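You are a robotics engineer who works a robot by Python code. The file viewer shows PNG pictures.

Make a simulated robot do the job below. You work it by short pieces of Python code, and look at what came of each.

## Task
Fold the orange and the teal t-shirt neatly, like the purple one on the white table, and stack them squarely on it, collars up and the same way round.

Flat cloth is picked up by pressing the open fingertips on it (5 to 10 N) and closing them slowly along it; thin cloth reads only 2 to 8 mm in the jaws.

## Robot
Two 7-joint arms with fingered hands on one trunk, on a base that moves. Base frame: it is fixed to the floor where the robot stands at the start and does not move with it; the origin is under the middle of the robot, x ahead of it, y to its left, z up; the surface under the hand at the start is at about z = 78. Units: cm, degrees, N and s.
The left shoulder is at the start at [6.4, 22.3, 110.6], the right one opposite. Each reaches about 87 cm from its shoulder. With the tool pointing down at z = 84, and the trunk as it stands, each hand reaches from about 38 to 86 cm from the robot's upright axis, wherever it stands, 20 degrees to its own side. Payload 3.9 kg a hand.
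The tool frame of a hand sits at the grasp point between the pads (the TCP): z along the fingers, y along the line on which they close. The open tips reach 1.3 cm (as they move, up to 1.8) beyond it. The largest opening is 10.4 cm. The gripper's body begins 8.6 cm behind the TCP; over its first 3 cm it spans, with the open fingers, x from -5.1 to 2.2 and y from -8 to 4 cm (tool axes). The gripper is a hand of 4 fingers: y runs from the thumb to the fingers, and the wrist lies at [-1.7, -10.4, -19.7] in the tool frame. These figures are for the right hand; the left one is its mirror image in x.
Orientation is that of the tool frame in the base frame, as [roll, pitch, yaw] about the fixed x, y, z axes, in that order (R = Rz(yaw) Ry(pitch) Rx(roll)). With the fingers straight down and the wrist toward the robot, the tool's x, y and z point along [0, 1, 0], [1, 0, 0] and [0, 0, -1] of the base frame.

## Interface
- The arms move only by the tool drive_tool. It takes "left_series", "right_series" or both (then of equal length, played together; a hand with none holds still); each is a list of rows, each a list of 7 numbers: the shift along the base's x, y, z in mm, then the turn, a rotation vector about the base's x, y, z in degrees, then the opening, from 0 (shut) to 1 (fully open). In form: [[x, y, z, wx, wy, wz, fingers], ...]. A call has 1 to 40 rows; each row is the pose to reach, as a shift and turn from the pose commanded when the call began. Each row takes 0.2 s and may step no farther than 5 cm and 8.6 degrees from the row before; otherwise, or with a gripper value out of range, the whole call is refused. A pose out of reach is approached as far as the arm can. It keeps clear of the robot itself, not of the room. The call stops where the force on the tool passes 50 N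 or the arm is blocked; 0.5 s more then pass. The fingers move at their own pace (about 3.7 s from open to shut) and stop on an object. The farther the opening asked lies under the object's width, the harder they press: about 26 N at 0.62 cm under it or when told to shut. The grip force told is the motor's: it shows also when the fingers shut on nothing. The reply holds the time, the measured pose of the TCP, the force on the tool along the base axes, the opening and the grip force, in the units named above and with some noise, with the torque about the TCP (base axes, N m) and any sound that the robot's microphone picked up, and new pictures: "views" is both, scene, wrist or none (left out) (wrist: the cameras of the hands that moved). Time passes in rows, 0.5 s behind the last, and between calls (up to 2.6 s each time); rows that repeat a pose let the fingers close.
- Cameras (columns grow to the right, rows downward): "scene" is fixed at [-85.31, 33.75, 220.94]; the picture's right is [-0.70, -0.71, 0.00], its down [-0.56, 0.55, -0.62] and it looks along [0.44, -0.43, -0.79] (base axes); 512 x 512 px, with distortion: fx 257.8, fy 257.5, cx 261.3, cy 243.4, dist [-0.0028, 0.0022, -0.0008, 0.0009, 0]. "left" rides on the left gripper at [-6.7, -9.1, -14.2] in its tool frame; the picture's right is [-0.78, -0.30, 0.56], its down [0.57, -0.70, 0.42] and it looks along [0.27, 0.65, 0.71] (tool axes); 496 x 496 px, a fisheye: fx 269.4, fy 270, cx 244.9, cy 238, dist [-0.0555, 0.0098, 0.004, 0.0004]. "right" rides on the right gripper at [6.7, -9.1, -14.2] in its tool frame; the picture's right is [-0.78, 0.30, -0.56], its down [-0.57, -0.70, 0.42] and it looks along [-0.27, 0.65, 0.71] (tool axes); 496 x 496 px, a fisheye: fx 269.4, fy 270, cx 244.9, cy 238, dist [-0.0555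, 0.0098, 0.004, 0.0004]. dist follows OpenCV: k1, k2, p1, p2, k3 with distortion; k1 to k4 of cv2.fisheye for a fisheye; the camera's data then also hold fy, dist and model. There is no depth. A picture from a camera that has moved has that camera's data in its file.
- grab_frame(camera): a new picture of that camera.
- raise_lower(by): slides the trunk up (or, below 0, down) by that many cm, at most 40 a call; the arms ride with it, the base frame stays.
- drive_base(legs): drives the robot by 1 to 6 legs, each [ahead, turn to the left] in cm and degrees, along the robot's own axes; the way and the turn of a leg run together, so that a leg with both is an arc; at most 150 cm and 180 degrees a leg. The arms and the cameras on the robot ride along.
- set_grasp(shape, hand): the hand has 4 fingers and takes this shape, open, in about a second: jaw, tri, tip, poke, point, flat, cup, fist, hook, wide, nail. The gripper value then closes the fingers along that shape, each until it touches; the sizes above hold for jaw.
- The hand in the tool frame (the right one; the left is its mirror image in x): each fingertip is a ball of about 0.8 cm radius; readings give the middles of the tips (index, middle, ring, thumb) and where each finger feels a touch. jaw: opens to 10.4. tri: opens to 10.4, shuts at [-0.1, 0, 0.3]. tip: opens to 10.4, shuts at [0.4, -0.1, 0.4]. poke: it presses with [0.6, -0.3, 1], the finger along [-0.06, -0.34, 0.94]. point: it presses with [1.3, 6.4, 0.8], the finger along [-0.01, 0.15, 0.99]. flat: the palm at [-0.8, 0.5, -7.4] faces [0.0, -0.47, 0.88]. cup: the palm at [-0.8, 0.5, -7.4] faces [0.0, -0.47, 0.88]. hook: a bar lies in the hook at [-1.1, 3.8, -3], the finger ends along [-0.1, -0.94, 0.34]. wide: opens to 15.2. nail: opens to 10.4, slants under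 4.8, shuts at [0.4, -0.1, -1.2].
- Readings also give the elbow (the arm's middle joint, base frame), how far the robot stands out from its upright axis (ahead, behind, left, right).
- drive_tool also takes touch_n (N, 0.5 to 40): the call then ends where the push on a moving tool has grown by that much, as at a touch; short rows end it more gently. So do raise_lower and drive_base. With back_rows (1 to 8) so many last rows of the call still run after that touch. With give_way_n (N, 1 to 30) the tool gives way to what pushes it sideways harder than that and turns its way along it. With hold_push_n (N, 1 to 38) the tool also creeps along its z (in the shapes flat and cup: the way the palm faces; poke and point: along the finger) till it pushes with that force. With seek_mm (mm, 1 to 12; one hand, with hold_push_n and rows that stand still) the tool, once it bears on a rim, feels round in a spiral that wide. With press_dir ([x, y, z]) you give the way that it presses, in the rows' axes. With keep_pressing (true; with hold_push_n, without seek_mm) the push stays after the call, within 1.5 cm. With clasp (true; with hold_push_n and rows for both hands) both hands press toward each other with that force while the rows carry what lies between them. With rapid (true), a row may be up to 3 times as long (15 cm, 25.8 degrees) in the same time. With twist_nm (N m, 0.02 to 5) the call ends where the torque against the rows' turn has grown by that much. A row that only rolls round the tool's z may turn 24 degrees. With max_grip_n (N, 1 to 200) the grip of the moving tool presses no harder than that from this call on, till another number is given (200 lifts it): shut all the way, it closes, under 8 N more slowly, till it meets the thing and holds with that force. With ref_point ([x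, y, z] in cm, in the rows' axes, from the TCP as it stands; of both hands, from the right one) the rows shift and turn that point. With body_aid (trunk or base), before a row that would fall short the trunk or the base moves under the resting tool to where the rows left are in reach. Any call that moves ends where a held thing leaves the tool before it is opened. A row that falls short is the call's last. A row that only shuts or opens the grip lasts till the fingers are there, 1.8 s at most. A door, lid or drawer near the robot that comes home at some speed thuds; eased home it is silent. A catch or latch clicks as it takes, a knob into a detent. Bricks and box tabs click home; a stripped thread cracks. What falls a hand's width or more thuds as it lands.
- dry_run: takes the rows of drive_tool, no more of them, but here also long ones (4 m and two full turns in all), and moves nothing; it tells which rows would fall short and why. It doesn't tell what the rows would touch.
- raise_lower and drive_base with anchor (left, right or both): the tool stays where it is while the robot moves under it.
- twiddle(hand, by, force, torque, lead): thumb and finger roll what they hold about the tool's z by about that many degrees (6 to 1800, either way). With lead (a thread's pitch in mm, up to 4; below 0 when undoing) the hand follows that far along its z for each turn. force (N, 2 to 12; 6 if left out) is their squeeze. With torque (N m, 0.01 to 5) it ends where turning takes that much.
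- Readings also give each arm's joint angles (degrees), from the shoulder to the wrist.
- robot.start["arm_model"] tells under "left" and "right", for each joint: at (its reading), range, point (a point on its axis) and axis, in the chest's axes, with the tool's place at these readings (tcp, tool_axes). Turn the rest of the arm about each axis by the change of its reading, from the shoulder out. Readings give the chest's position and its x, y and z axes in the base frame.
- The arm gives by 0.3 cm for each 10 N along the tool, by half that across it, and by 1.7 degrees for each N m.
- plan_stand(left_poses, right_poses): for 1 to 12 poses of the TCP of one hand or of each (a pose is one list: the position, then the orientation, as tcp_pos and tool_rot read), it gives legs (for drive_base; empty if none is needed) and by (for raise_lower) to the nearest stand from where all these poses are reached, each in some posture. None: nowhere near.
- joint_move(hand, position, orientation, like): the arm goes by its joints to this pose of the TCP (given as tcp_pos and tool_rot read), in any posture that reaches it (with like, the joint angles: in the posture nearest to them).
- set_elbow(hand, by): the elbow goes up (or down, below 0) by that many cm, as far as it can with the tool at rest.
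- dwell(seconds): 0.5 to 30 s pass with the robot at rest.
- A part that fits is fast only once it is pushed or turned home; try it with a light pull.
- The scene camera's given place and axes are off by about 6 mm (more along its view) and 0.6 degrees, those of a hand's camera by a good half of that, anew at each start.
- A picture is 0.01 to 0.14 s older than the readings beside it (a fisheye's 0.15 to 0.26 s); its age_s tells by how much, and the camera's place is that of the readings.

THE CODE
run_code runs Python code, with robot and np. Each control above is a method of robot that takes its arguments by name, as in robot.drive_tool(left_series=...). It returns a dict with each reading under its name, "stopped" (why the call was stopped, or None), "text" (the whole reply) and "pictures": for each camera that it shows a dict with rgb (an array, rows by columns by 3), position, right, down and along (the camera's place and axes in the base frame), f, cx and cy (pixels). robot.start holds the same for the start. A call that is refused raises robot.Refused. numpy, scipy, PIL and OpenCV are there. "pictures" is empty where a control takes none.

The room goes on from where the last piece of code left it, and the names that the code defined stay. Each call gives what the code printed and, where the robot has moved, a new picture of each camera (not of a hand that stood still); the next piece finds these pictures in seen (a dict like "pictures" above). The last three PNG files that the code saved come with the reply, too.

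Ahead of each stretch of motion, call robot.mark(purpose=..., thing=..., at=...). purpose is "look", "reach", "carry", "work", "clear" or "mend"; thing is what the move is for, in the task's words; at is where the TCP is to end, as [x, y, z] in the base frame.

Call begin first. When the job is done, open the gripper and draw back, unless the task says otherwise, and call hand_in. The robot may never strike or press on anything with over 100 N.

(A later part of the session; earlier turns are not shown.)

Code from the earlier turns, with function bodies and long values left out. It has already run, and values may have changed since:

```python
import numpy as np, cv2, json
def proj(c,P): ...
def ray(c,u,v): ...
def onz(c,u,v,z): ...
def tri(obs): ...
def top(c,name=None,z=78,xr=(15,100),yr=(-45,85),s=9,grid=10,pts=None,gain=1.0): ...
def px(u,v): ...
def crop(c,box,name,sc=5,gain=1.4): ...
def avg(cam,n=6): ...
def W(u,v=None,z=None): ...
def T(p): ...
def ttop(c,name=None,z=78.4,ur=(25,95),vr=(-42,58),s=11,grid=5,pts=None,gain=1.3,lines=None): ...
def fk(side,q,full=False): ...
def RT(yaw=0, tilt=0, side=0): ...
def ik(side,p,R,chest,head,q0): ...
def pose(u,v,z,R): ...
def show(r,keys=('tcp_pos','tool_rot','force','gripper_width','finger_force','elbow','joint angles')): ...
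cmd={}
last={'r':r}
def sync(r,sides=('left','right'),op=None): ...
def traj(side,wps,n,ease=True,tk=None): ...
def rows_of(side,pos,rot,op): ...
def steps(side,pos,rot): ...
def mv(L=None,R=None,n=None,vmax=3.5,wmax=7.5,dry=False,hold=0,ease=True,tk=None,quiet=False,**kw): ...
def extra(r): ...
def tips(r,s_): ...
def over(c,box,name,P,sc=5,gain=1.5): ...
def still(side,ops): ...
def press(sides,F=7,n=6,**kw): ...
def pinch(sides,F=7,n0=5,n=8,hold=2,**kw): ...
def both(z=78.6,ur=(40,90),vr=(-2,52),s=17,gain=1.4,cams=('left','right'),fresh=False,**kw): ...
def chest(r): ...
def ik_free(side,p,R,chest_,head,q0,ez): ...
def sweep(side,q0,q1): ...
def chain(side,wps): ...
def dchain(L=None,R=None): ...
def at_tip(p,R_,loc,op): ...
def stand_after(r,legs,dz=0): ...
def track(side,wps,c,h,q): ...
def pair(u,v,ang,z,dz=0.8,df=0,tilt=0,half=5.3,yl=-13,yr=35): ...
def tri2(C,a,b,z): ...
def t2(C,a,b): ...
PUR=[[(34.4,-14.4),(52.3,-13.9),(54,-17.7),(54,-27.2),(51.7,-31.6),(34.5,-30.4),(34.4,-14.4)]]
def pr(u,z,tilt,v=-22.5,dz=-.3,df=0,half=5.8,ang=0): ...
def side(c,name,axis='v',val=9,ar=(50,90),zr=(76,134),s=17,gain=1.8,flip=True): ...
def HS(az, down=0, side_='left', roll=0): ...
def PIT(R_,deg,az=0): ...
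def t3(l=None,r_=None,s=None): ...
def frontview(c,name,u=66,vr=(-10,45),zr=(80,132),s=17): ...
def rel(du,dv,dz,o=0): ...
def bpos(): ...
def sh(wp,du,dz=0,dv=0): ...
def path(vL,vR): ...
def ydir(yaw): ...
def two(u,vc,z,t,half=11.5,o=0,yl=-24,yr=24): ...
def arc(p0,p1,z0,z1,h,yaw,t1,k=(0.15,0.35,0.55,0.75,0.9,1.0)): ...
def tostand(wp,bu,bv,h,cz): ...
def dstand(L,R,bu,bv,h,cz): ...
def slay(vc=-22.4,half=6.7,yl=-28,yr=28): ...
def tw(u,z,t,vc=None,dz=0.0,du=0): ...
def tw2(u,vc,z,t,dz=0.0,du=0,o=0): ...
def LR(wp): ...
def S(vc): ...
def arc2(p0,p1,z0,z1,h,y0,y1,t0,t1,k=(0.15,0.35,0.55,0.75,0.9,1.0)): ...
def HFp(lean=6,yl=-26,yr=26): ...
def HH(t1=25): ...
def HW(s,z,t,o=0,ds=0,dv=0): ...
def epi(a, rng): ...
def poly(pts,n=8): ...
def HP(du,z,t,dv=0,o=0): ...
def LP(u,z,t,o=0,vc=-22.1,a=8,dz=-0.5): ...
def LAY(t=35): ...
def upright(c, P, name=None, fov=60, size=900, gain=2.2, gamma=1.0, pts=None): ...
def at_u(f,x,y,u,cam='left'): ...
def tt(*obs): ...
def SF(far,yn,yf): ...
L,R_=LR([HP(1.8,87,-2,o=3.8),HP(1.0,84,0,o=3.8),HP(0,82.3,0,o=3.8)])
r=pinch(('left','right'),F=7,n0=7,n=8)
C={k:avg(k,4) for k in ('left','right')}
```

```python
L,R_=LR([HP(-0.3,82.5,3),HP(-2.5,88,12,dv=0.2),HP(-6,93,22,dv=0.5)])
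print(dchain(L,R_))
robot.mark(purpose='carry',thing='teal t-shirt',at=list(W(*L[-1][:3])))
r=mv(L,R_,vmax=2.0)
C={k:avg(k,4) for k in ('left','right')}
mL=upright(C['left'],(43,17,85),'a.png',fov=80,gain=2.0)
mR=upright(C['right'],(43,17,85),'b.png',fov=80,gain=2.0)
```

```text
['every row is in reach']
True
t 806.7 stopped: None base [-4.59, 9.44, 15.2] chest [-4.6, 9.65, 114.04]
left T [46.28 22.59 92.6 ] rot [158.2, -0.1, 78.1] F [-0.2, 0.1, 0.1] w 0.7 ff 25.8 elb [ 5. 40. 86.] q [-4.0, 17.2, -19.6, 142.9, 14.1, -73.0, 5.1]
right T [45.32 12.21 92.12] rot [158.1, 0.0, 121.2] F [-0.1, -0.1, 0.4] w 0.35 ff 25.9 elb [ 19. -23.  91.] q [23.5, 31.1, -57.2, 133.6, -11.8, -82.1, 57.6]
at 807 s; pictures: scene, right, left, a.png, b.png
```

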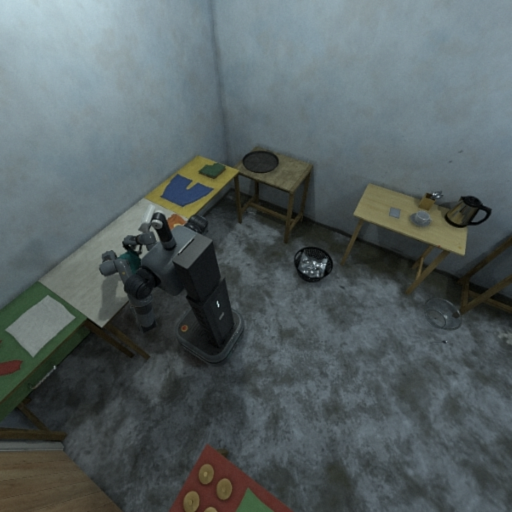

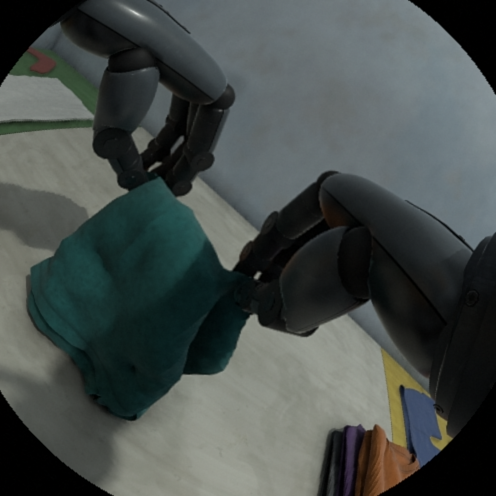

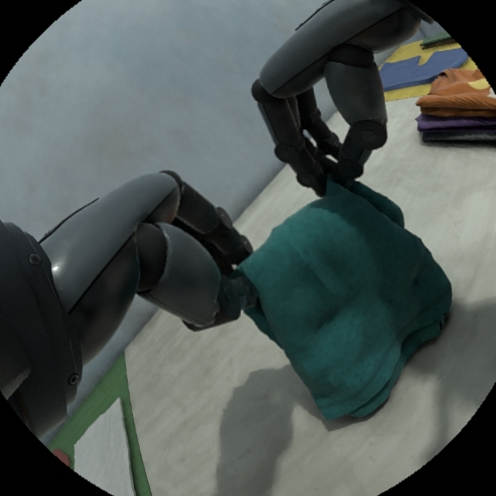

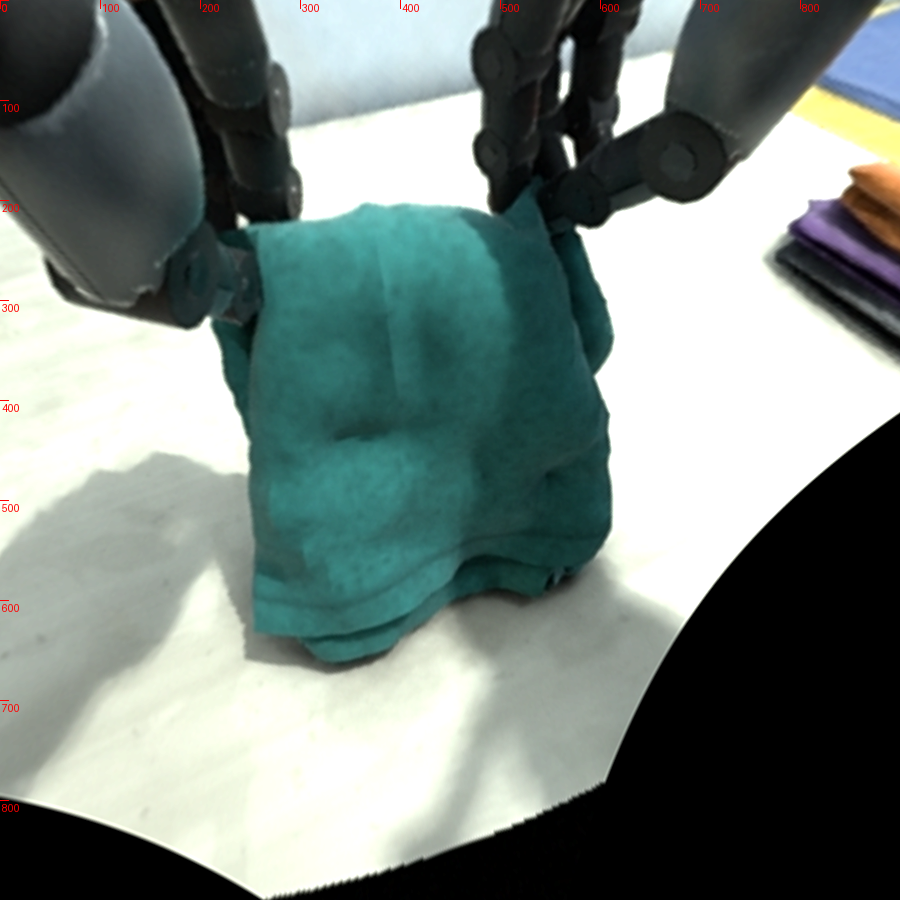

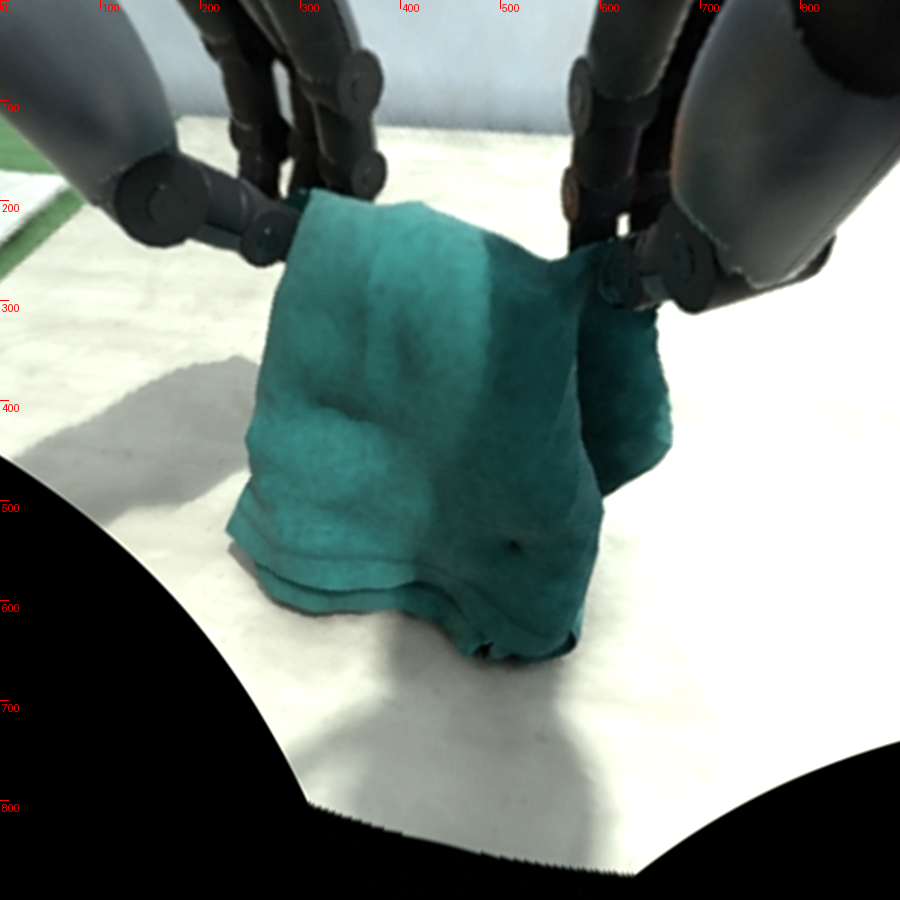

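```python
C={k:avg(k,8) for k in ('left','right')}
mL=upright(C['left'],(45.3,12.2,90.5),'a.png',fov=30,gain=3.0,gamma=0.8)
mR=upright(C['right'],(46.3,22.6,91),'b.png',fov=30,gain=2.5,gamma=0.8)
mR2=upright(C['right'],(45,12.2,88),'c.png',fov=45,gain=4.0,gamma=0.8)
print(last['r']['text'])
```

```text
t: 806.7
left_tcp_pos: [38.92, 33.73, 92.6]
left_tool_rot: [158.2, -0.1, 78.1]
left_force: [-0.2, 0.1, 0.1]
left_moment: [0.04, 0.02, -0.01]
left_gripper_width: 0.7
left_finger_force: 25.8
left_shape: jaw
left_fingertips: [[-0.78, 1.25, 0.41], [1.09, 1.18, 0.27], [3.01, 0.67, -0.02], [-0.05, -0.39, -0.03]]
left_joint angles: [-4.0, 17.2, -19.6, 142.9, 14.1, -73.0, 5.1]
left_elbow: [-5.19, 40.5, 86.01]
right_tcp_pos: [40.66, 23.45, 92.12]
right_tool_rot: [158.1, 0.0, 121.2]
right_force: [-0.1, -0.1, 0.4]
right_moment: [0.0, 0.04, 0.02]
right_gripper_width: 0.35
right_finger_force: 25.9
right_shape: jaw
right_fingertips: [[0.78, 1.01, 0.35], [-1.13, 0.94, 0.36], [-2.93, 0.54, 0.02], [-0.02, -0.3, 0.03]]
right_joint angles: [23.5, 31.1, -57.2, 133.6, -11.8, -82.1, 57.6]
right_elbow: [24.5, -17.69, 91.1]
left joints allow a turn about the tool's z of: [240.0, -30.0]
right joints allow a turn about the tool's z of: [50.0, -280.0]
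trunk travel left (down, up): [-59.3, 34.7]
robot x, y, heading: [-4.59, 9.44, 15.2]
stands out: [53.0, 24.0, 36.0, 41.0]
chest position: [-4.6, 9.65, 114.04]
chest axes: [[0.9637, 0.2669, -0.0001], [-0.2669, 0.9637, -0.0001], [0.0001, 0.0001, 1.0]]
at 807 s; pictures: a.png, b.png, c.png
```

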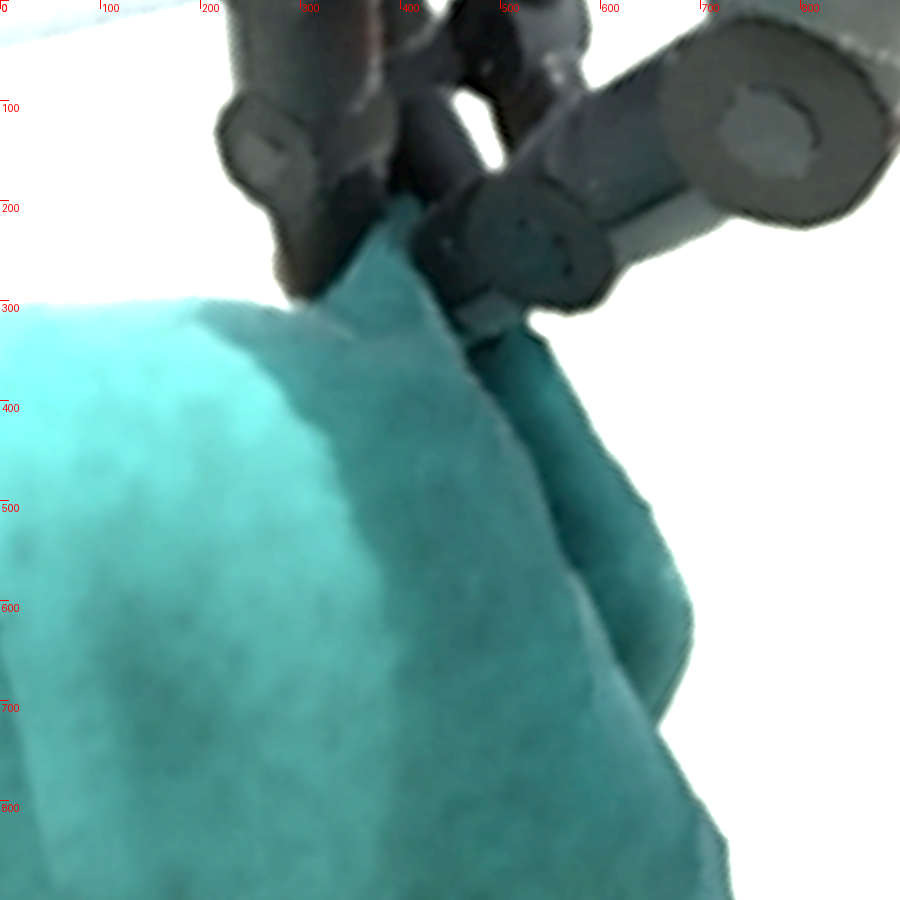

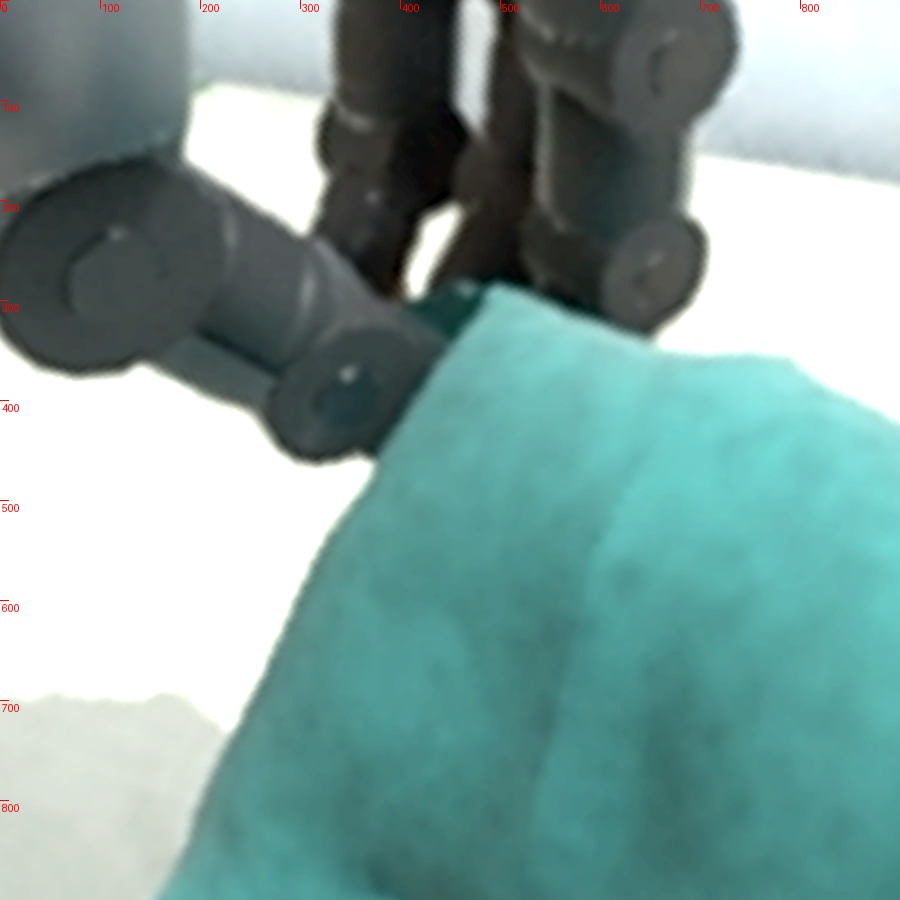

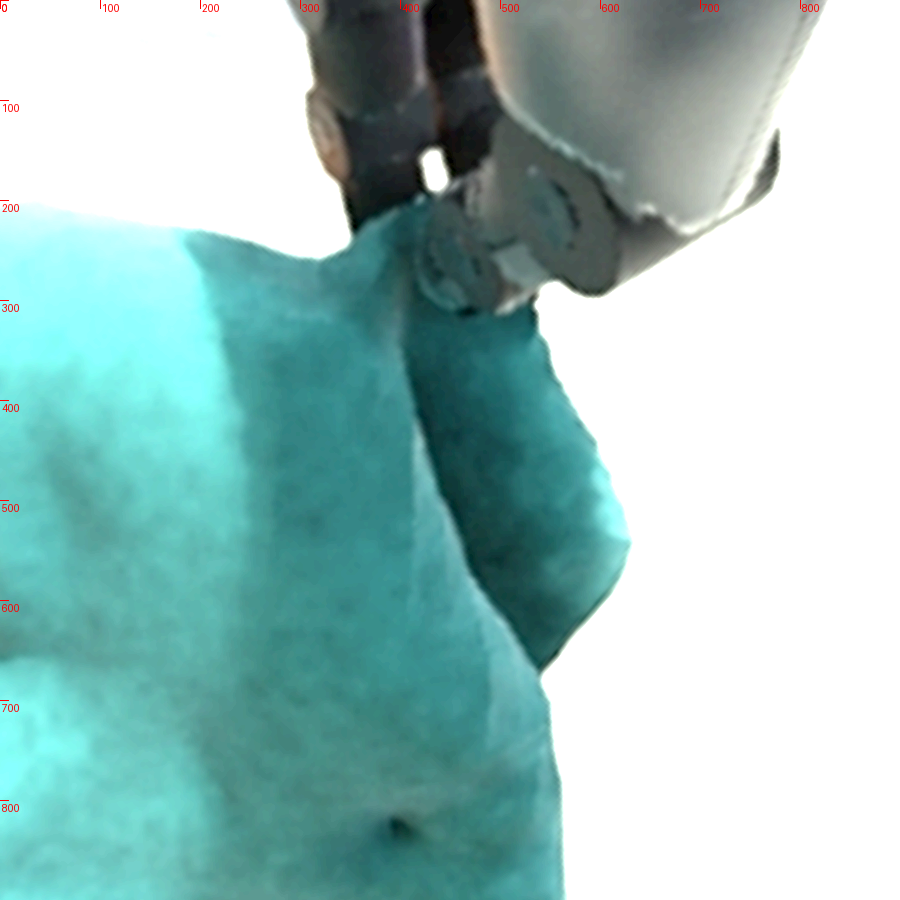

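```python
print(PUR)
def LP2(u,z,t,o=0,vc=-22.5,a=0,dz=-0.5):
    a_=np.radians(a);n=np.array([-np.sin(a_),np.cos(a_)])*5.12;c=np.array([u,vc])
    return (*(c+n),z,RT(a-21.75,t),o),(*(c-n),z+dz,RT(a+21.75,t),o)
print(bpos())
lay=[LP2(57.5,104,36),LP2(57,102,36),LP2(54,101.5,38),LP2(49.5,100.3,40),LP2(44.7,97.4,40),LP2(40.8,93.4,40),LP2(37.8,88,38),LP2(37.3,88,30,1.5),LP2(36,88,15,2.8),LP2(33.6,87.8,5,2.8),LP2(36,93,10,2.8)]
for (bu,bv,h,cz) in [(-2,10.3,-20.7,118),(-2,10.3,-20.7,121),(-2,10.3,-26,119),(-2,10.3,-30,119),(-2,10.3,-15,119)]:
    L,R_=LR(lay)
    print((bu,bv,h,cz),dstand(L,R_,bu,bv,h,cz))
```

```text
[[(34.4, -14.4), (52.3, -13.9), (54, -17.7), (54, -27.2), (51.7, -31.6), (34.5, -30.4), (34.4, -14.4)]]
(array([-2. , 10.3]), np.float64(0.3), 114.04)
(-2, 10.3, -20.7, 118) ['every row is in reach']
(-2, 10.3, -20.7, 121) ['every row is in reach']
(-2, 10.3, -26, 119) ['every row is in reach']
(-2, 10.3, -30, 119) ['every row is in reach']
(-2, 10.3, -15, 119) ['every row is in reach']
at 807 s; pictures: scene
```

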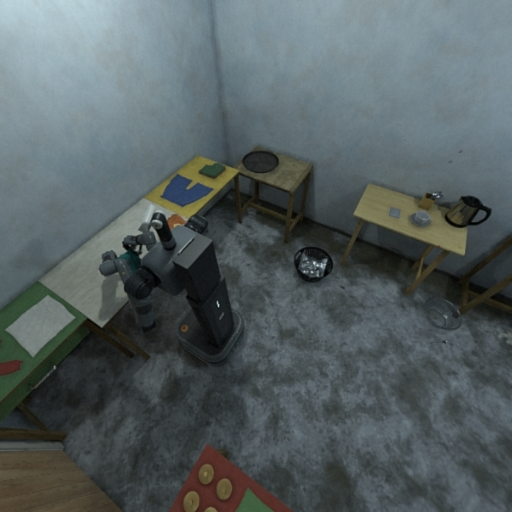

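```python
L,R_=LR([HP(-4.5,96.8,29,dv=0.4),HP(0.5,100,35,dv=0)])
print(dchain(L,R_))
robot.mark(purpose='carry',thing='teal t-shirt',at=list(W(L[-1][0],L[-1][1],L[-1][2]+5)))
r=mv(L,R_,vmax=1.8,quiet=True)
r=robot.raise_lower(by=5);sync(r);last['r']=r;cmd['left'][2]=0;cmd['right'][2]=0;show(r)
C={k:avg(k,5) for k in ('left','right')}
mL=upright(C['left'],(52,17,96),'a.png',fov=80,gain=2.0)
mR=upright(C['right'],(52,17,96),'b.png',fov=80,gain=2.0)
c=avg('scene',6);C['scene']=c
p=proj(c,W(52,17,96));crop(c,(int(p[0])-45,int(p[1])-45,int(p[0])+45,int(p[1])+45),'c.png',9,1.8)
```

```text
['every row is in reach']
True
t 810.8 stopped: None base [-4.59, 9.44, 15.2] chest [-4.55, 9.67, 119.01]
left T [ 52.83  22.08 104.54] rot [145.2, -0.2, 78.0] F [-0.6, -0.3, -0.1] w 0.49 ff 25.6 elb [11. 39. 91.] q [6.1, 13.8, -14.0, 137.2, 17.9, -65.7, 2.9]
right T [ 51.85  11.68 104.11] rot [145.0, -0.1, 121.3] F [0.1, -0.1, 0.2] w 0.32 ff 26.0 elb [ 22. -24.  98.] q [29.0, 32.8, -50.8, 129.7, -13.6, -72.5, 58.3]
at 812 s; pictures: scene, right, left, a.png, b.png, c.png
```

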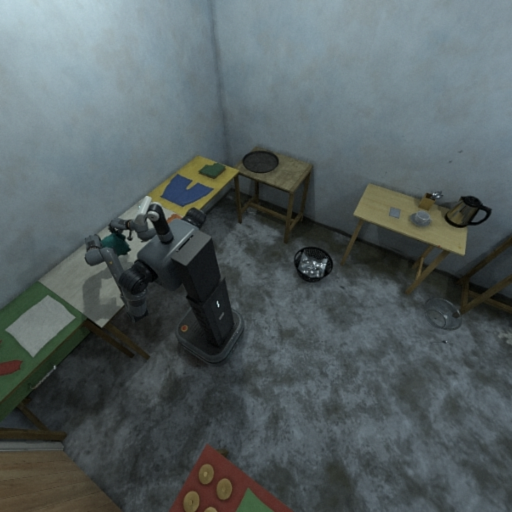

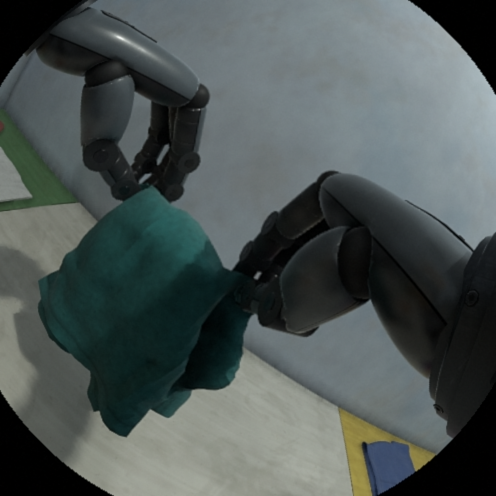

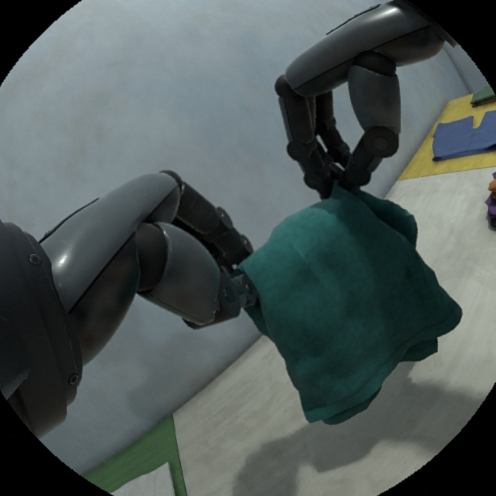

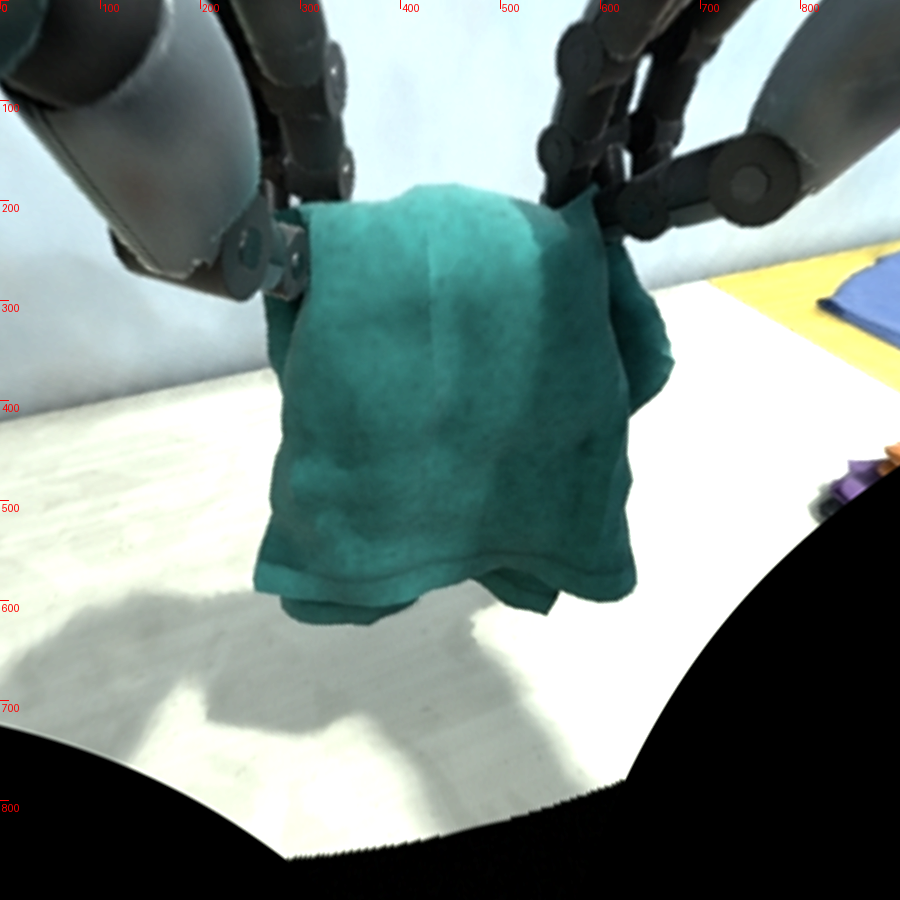

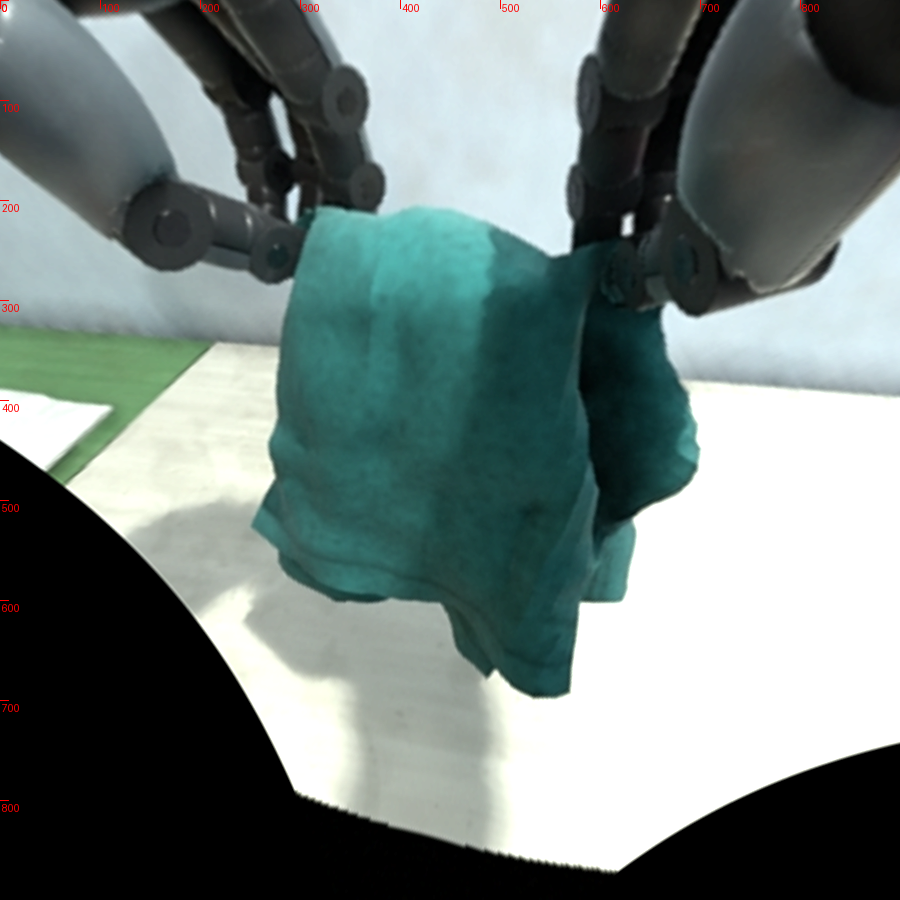

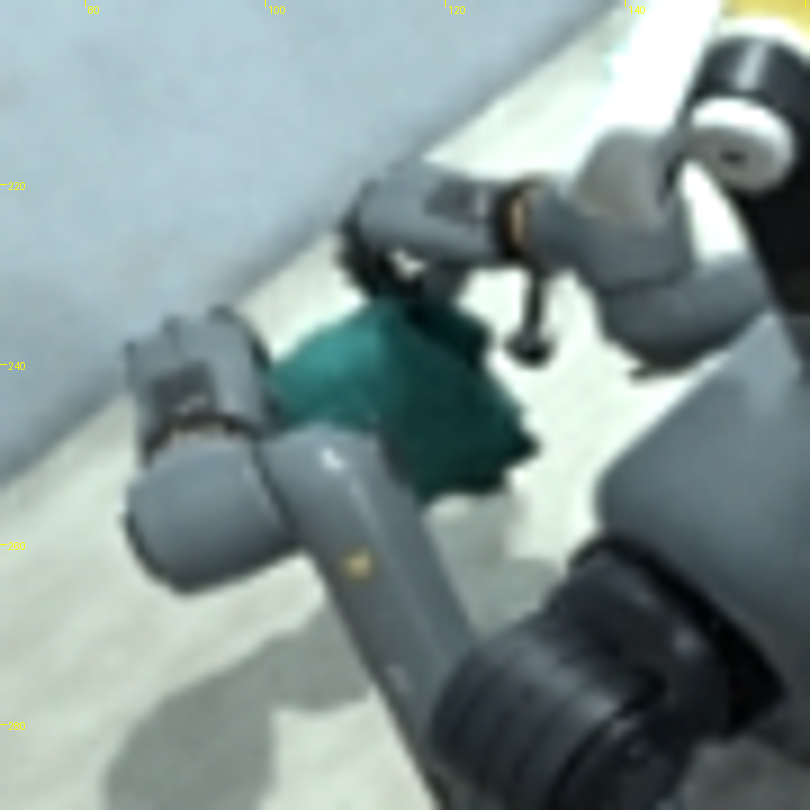

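```python
for nm,a,b in [('hemL',(255,590),(252,525)),('hemR',(634,592),(568,692)),('flapR',(548,612),(490,677)),('bulge',(673,362),(697,460)),('flapL',(365,625),(350,600)),('top',(440,185),(420,207))]:
    print(nm,t2(C,mL(*a),mR(*b)))
print(T(C['left']['position']),T(C['right']['position']))
for u_ in (50,52,54,56):
    d=T(np.array(ray(C['right'],*mR(622,600)))) if np.ndim(ray(C['right'],*mR(622,600)))==1 else T(ray(C['right'],*mR(622,600))[1]);p0=T(C['right']['position'])
    print(u_,np.round(p0+d*(u_-p0[0])/d[0],1))
```

```text
hemL (array([50.2, 26. , 92. ]), np.float64(3.8))
hemR (array([45.1, 11.3, 91.6]), np.float64(2.8))
flapR (array([46.5, 14.2, 89.3]), np.float64(4.0))
bulge (array([49.7,  8.3, 99.4]), np.float64(4.1))
flapL (array([50.4, 22. , 86.8]), np.float64(2.9))
top (array([ 50.9,  17.7, 106.4]), np.float64(5.1))
[ 35.82563425  23.10493303 111.01      ] [ 35.00239985  13.71074413 110.61      ]
50 [50.   8.9 90.3]
52 [52.   8.2 87.6]
54 [54.   7.6 84.9]
56 [56.   7.  82.2]
at 812 s; pictures: none, as the robot has not moved
```

```python
robot.mark(purpose='carry',thing='teal t-shirt',at=list(W(59,-17.4,104.3)))
r=robot.drive_base(legs=[[0,-21]]);sync(r);last['r']=r;cmd['left'][2]=0;cmd['right'][2]=0;show(r);print(bpos())
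if r['left_gripper_width']>0.15 and r['right_gripper_width']>0.15:
    L,R_=LR([LP2(57,104.8,36,vc=-13,a=-12),LP2(59.5,104.5,37,vc=-22.3,a=0)])
    if dchain(L,R_):
        r=mv(L,R_,vmax=2.2,wmax=4)
C={k:avg(k,4) for k in ('left','right')}
mL=upright(C['left'],(53,-22.4,90),'a.png',fov=90,gain=1.8)
mR=upright(C['right'],(53,-22.4,90),'b.png',fov=90,gain=1.8)
c=avg('scene',6);C['scene']=c
p=proj(c,W(52,-22,90));crop(c,(int(p[0])-40,int(p[1])-40,int(p[0])+40,int(p[1])+40),'c.png',10,1.8)
```

```text
t 813.3 stopped: None base [-4.88, 9.93, -5.7] chest [-4.56, 9.69, 119.01]
left T [ 53.24   1.33 104.66] rot [145.2, -0.2, 56.7] F [-0.1, 0.5, -0.3] w 0.49 ff 26.0 elb [20. 32. 91.] q [6.2, 13.8, -14.0, 137.2, 17.8, -65.8, 3.0]
right T [ 48.57  -7.95 104.14] rot [145.0, -0.1, 99.9] F [-0.5, 0.0, 0.0] w 0.32 ff 26.2 elb [  8. -30.  98.] q [29.0, 32.7, -50.8, 129.8, -13.7, -72.5, 58.2]
(array([-2.2, 10.9]), np.float64(-20.6), 119.01)
['every row is in reach']
t 817.4 stopped: None base [-4.88, 9.93, -5.7] chest [-4.58, 9.66, 119.09]
left T [ 59.46 -17.22 104.56] rot [143.1, 0.2, 83.0] F [-0.1, 0.4, -0.1] w 0.46 ff 25.8 elb [33. 22. 99.] q [41.9, 11.7, -45.2, 94.5, -23.1, -70.8, 61.3]
right T [ 59.48 -27.47 104.  ] rot [142.9, 0.3, 126.2] F [-0.1, 0.1, 0.5] w 0.32 ff 26.1 elb [  7. -41. 118.] q [59.0, 69.9, -64.5, 101.3, 75.5, -7.5, 9.1]
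at 819 s; pictures: scene, right, left, a.png, b.png, c.png
```

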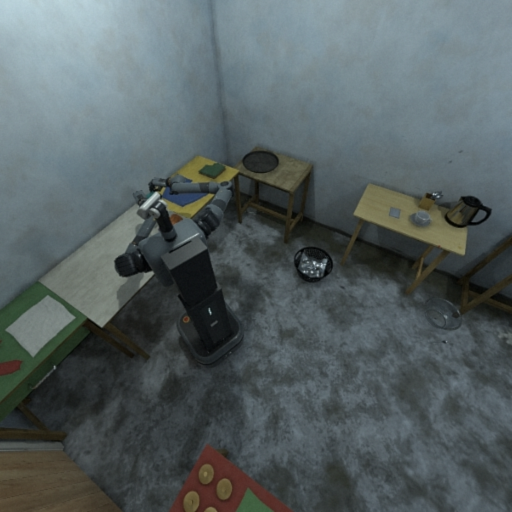

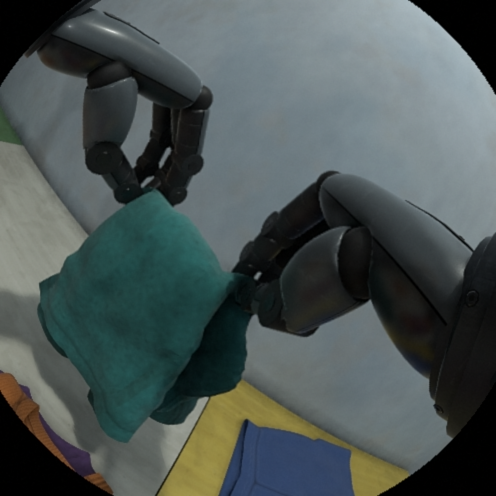

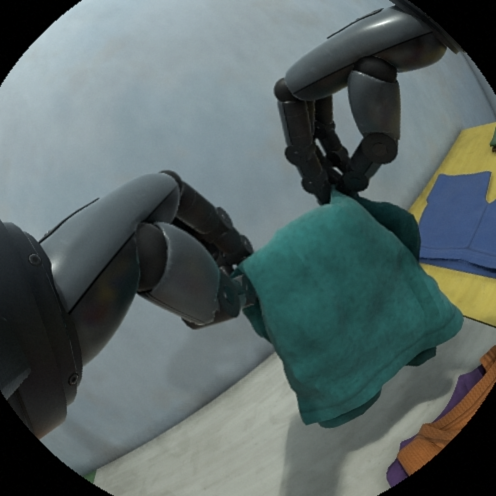

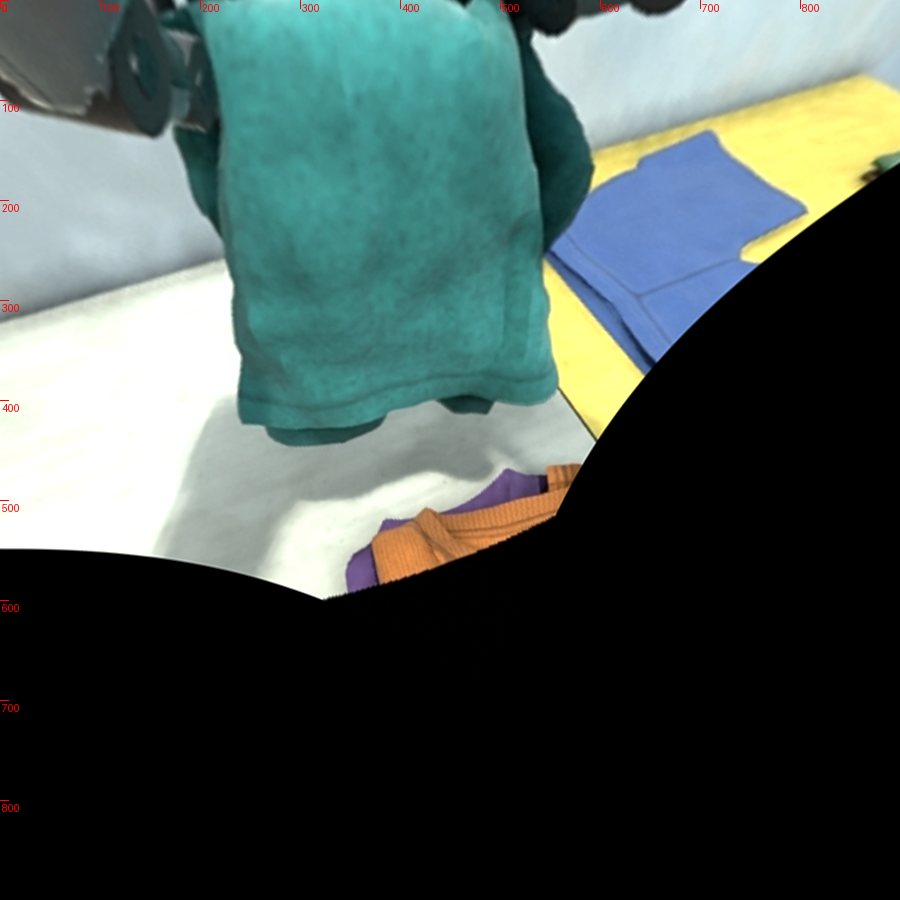

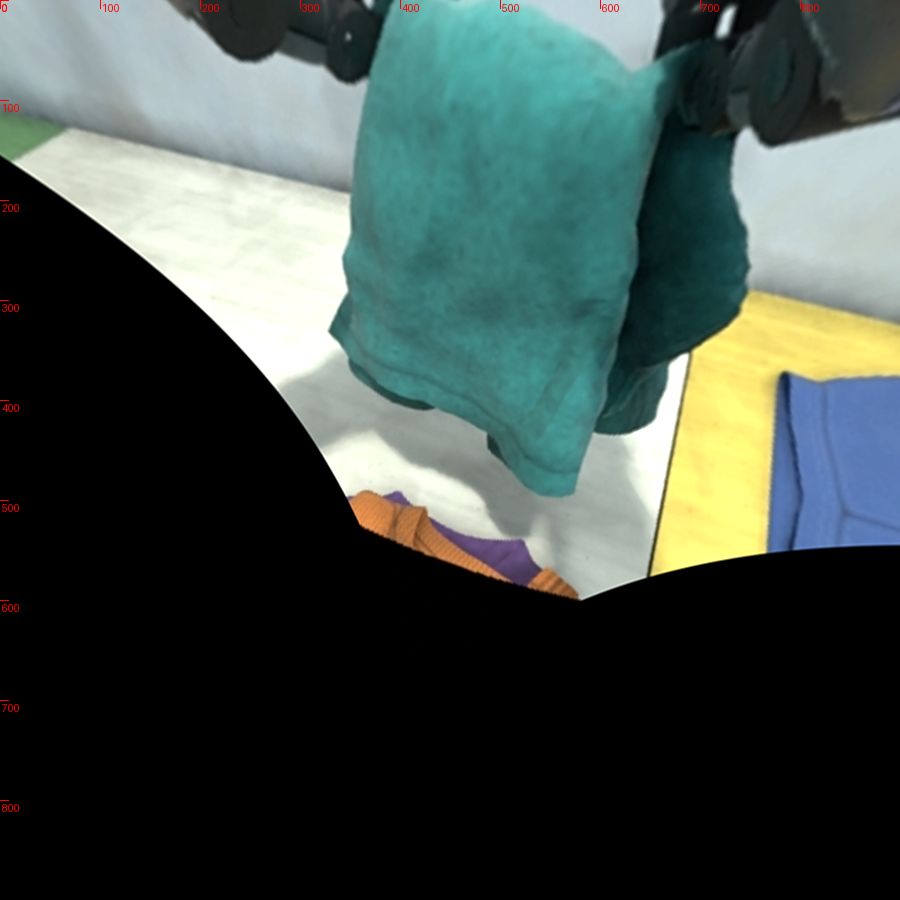

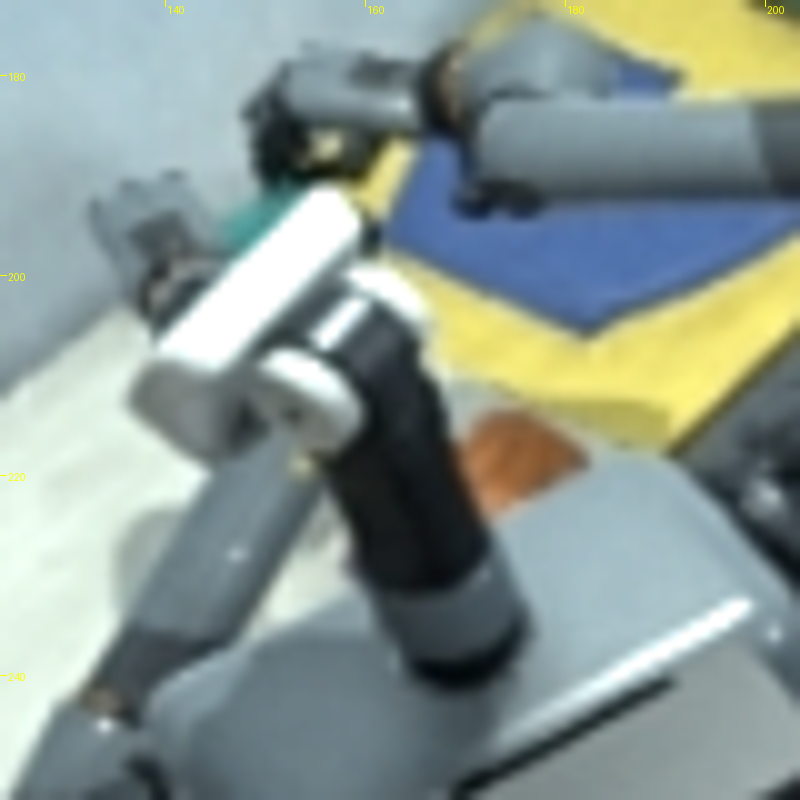

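```python
for nm,a,b in [('purR',(507,469),(523,541)),('purL',(385,520),(398,491)),('orL tip',(428,509),(425,508)),('orR',(548,466),(545,569)),('hemL',(240,422),(330,330)),('hemR',(555,398),(575,492)),('flapR',(490,412),(490,447)),('bulge',(593,168),(748,268)),('flapL',(345,440),(410,407))]:
    print(nm,t2(C,mL(*a),mR(*b)))
p0=T(C['right']['position']);print(p0)
for px in [(640,432),(660,410)]:
  d=T(np.array(ray(C['right'],*mR(*px)))) if np.ndim(ray(C['right'],*mR(*px)))==1 else T(ray(C['right'],*mR(*px))[1])
  print([np.round(p0+d*(u_-p0[0])/d[0],1).tolist() for u_ in (57,59,61,63)])
lay=[LP2(58.8,99,38,vc=-22.3),LP2(57.5,96.6,40,vc=-22.3),LP2(53,96.6,42,vc=-22.3),LP2(47.5,96.6,44,vc=-22.4),LP2(43,94.8,44),LP2(39.3,91.6,42),LP2(36.6,88,38)]
print(dchain(*LR(lay)))
```

```text
purR (array([ 53.7, -27.5,  81.5]), np.float64(3.5))
purL (array([ 53.9, -18.2,  81. ]), np.float64(3.3))
orL tip (array([ 52.7, -20.9,  83. ]), np.float64(3.3))
orR (array([ 51.6, -29.1,  84.2]), np.float64(4.3))
hemL (array([ 57.4, -13.2,  91.5]), np.float64(4.0))
hemR (array([ 53.2, -28.9,  90.4]), np.float64(1.4))
flapR (array([ 52.8, -24.5,  92.2]), np.float64(1.2))
bulge (array([ 57.6, -31. , 100.1]), np.float64(0.8))
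flapL (array([ 57.8, -17.6,  86. ]), np.float64(4.0))
[ 42.31592075 -26.97791414 109.84      ]
[[57.0, -30.9, 91.2], [59.0, -31.4, 88.6], [61.0, -31.9, 86.1], [63.0, -32.5, 83.5]]
[[57.0, -31.1, 93.1], [59.0, -31.6, 90.9], [61.0, -32.2, 88.6], [63.0, -32.7, 86.3]]
['every row is in reach']
True
at 819 s; pictures: scene
```

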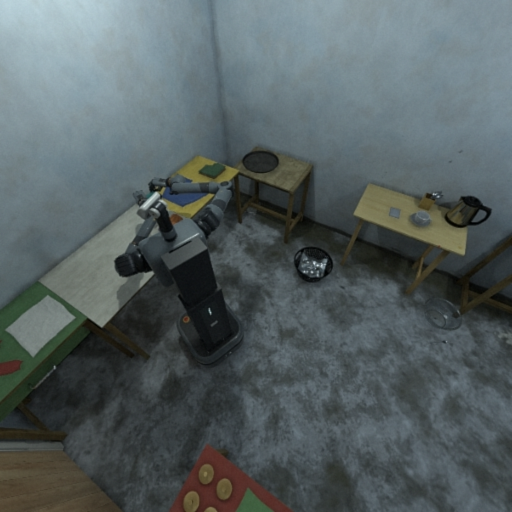

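```python
lay1=[LP2(59,99.5,39,vc=-22.1),LP2(57.5,96.4,41,vc=-22.0),LP2(53,95.9,42,vc=-22.0),LP2(49,95.9,42,vc=-22.1)]
L,R_=LR(lay1);print(dchain(L,R_))
robot.mark(purpose='carry',thing='teal t-shirt',at=list(W(36.3,-17.3,87.5)))
r=mv(L,R_,vmax=1.4,wmax=4)
C={k:avg(k,4) for k in ('left','right')}
mL=upright(C['left'],(50,-22.4,87),'a.png',fov=80,gain=1.8)
mR=upright(C['right'],(50,-22.4,87),'b.png',fov=80,gain=1.8)
```

```text
['every row is in reach']
True
t 822.7 stopped: None base [-4.88, 9.93, -5.7] chest [-4.55, 9.64, 119.02]
left T [ 49.03 -17.01  95.86] rot [138.1, 0.0, 83.0] F [-0.1, 0.3, 0.2] w 0.46 ff 25.9 elb [29. 26. 95.] q [29.7, 13.4, -61.4, 99.5, -43.1, -73.7, 77.2]
right T [ 48.97 -27.29  95.4 ] rot [138.0, 0.1, 126.7] F [-0.1, 0.0, 0.2] w 0.32 ff 26.3 elb [ -4. -41. 110.] q [20.7, 72.3, -41.3, 115.3, 62.6, 0.2, 3.9]
at 824 s; pictures: scene, right, left, a.png, b.png
```

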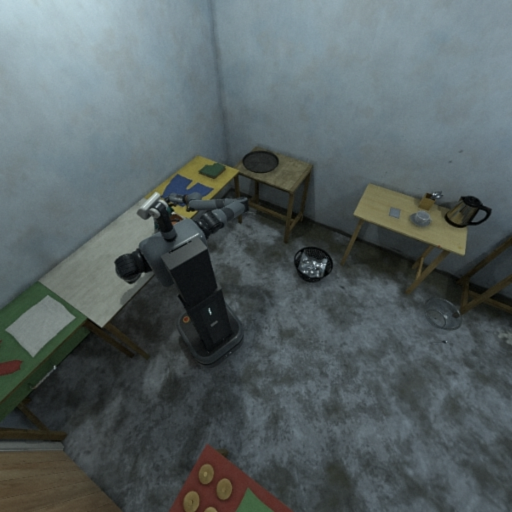

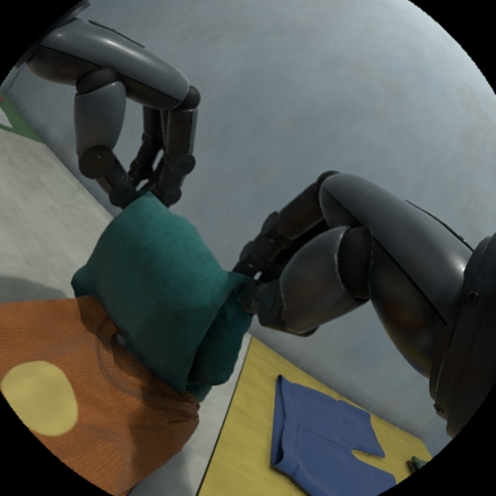

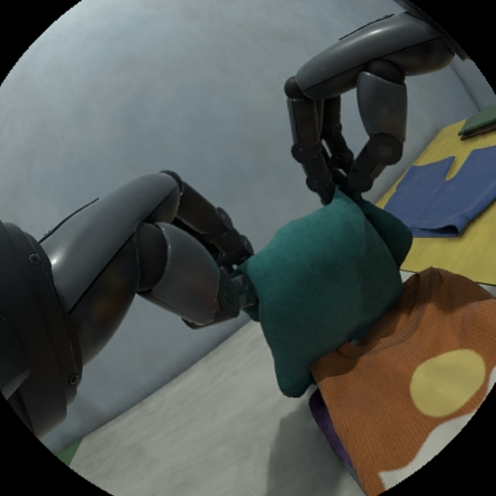

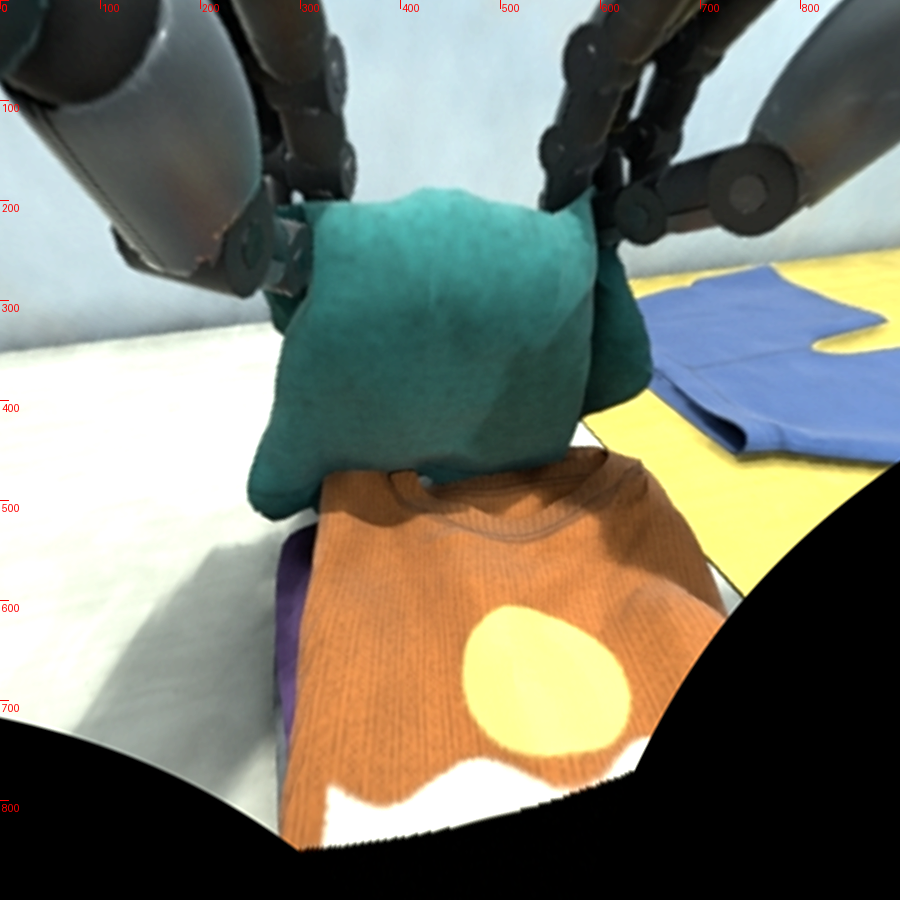

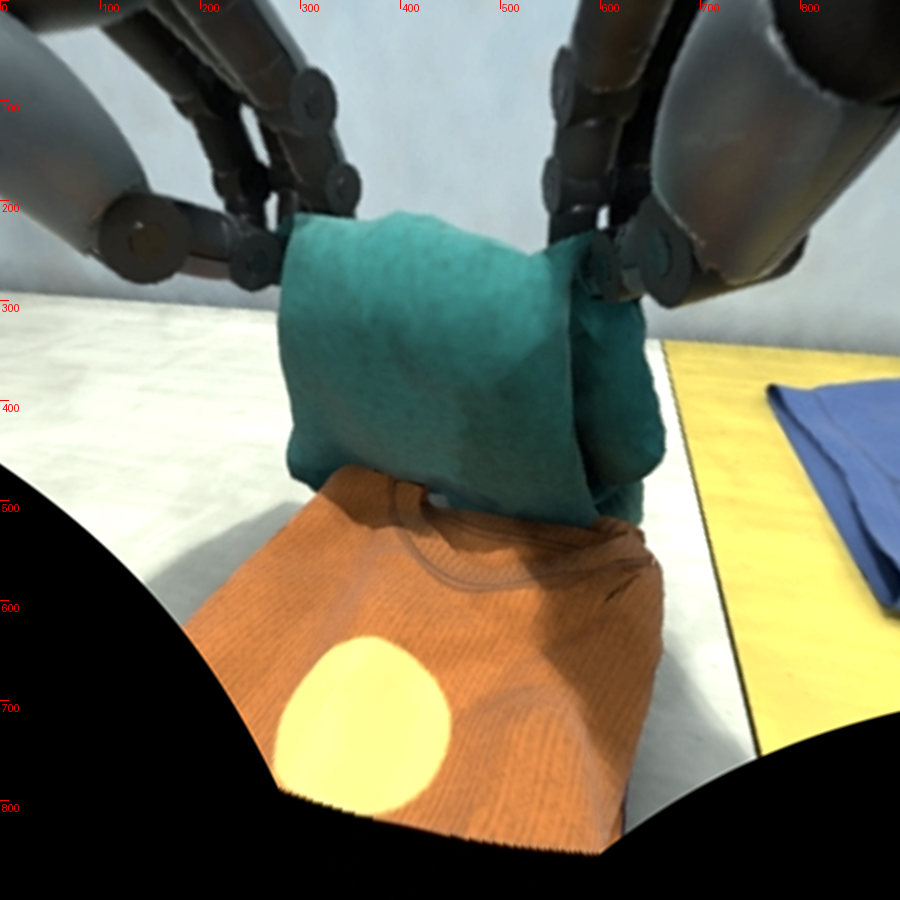

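```python
C={k:avg(k,8) for k in ('left','right')}
mL=upright(C['left'],(51,-22.4,84),'a.png',fov=45,gain=2.6,gamma=0.85)
mR=upright(C['right'],(51,-22.4,84),'b.png',fov=45,gain=2.8,gamma=0.85)
print(T(C['left']['position']),T(C['right']['position']))
```

```text
[ 31.39274714 -17.20045137 100.32      ] [ 31.40333774 -27.11659416  99.89      ]
at 824 s; pictures: a.png, b.png
```

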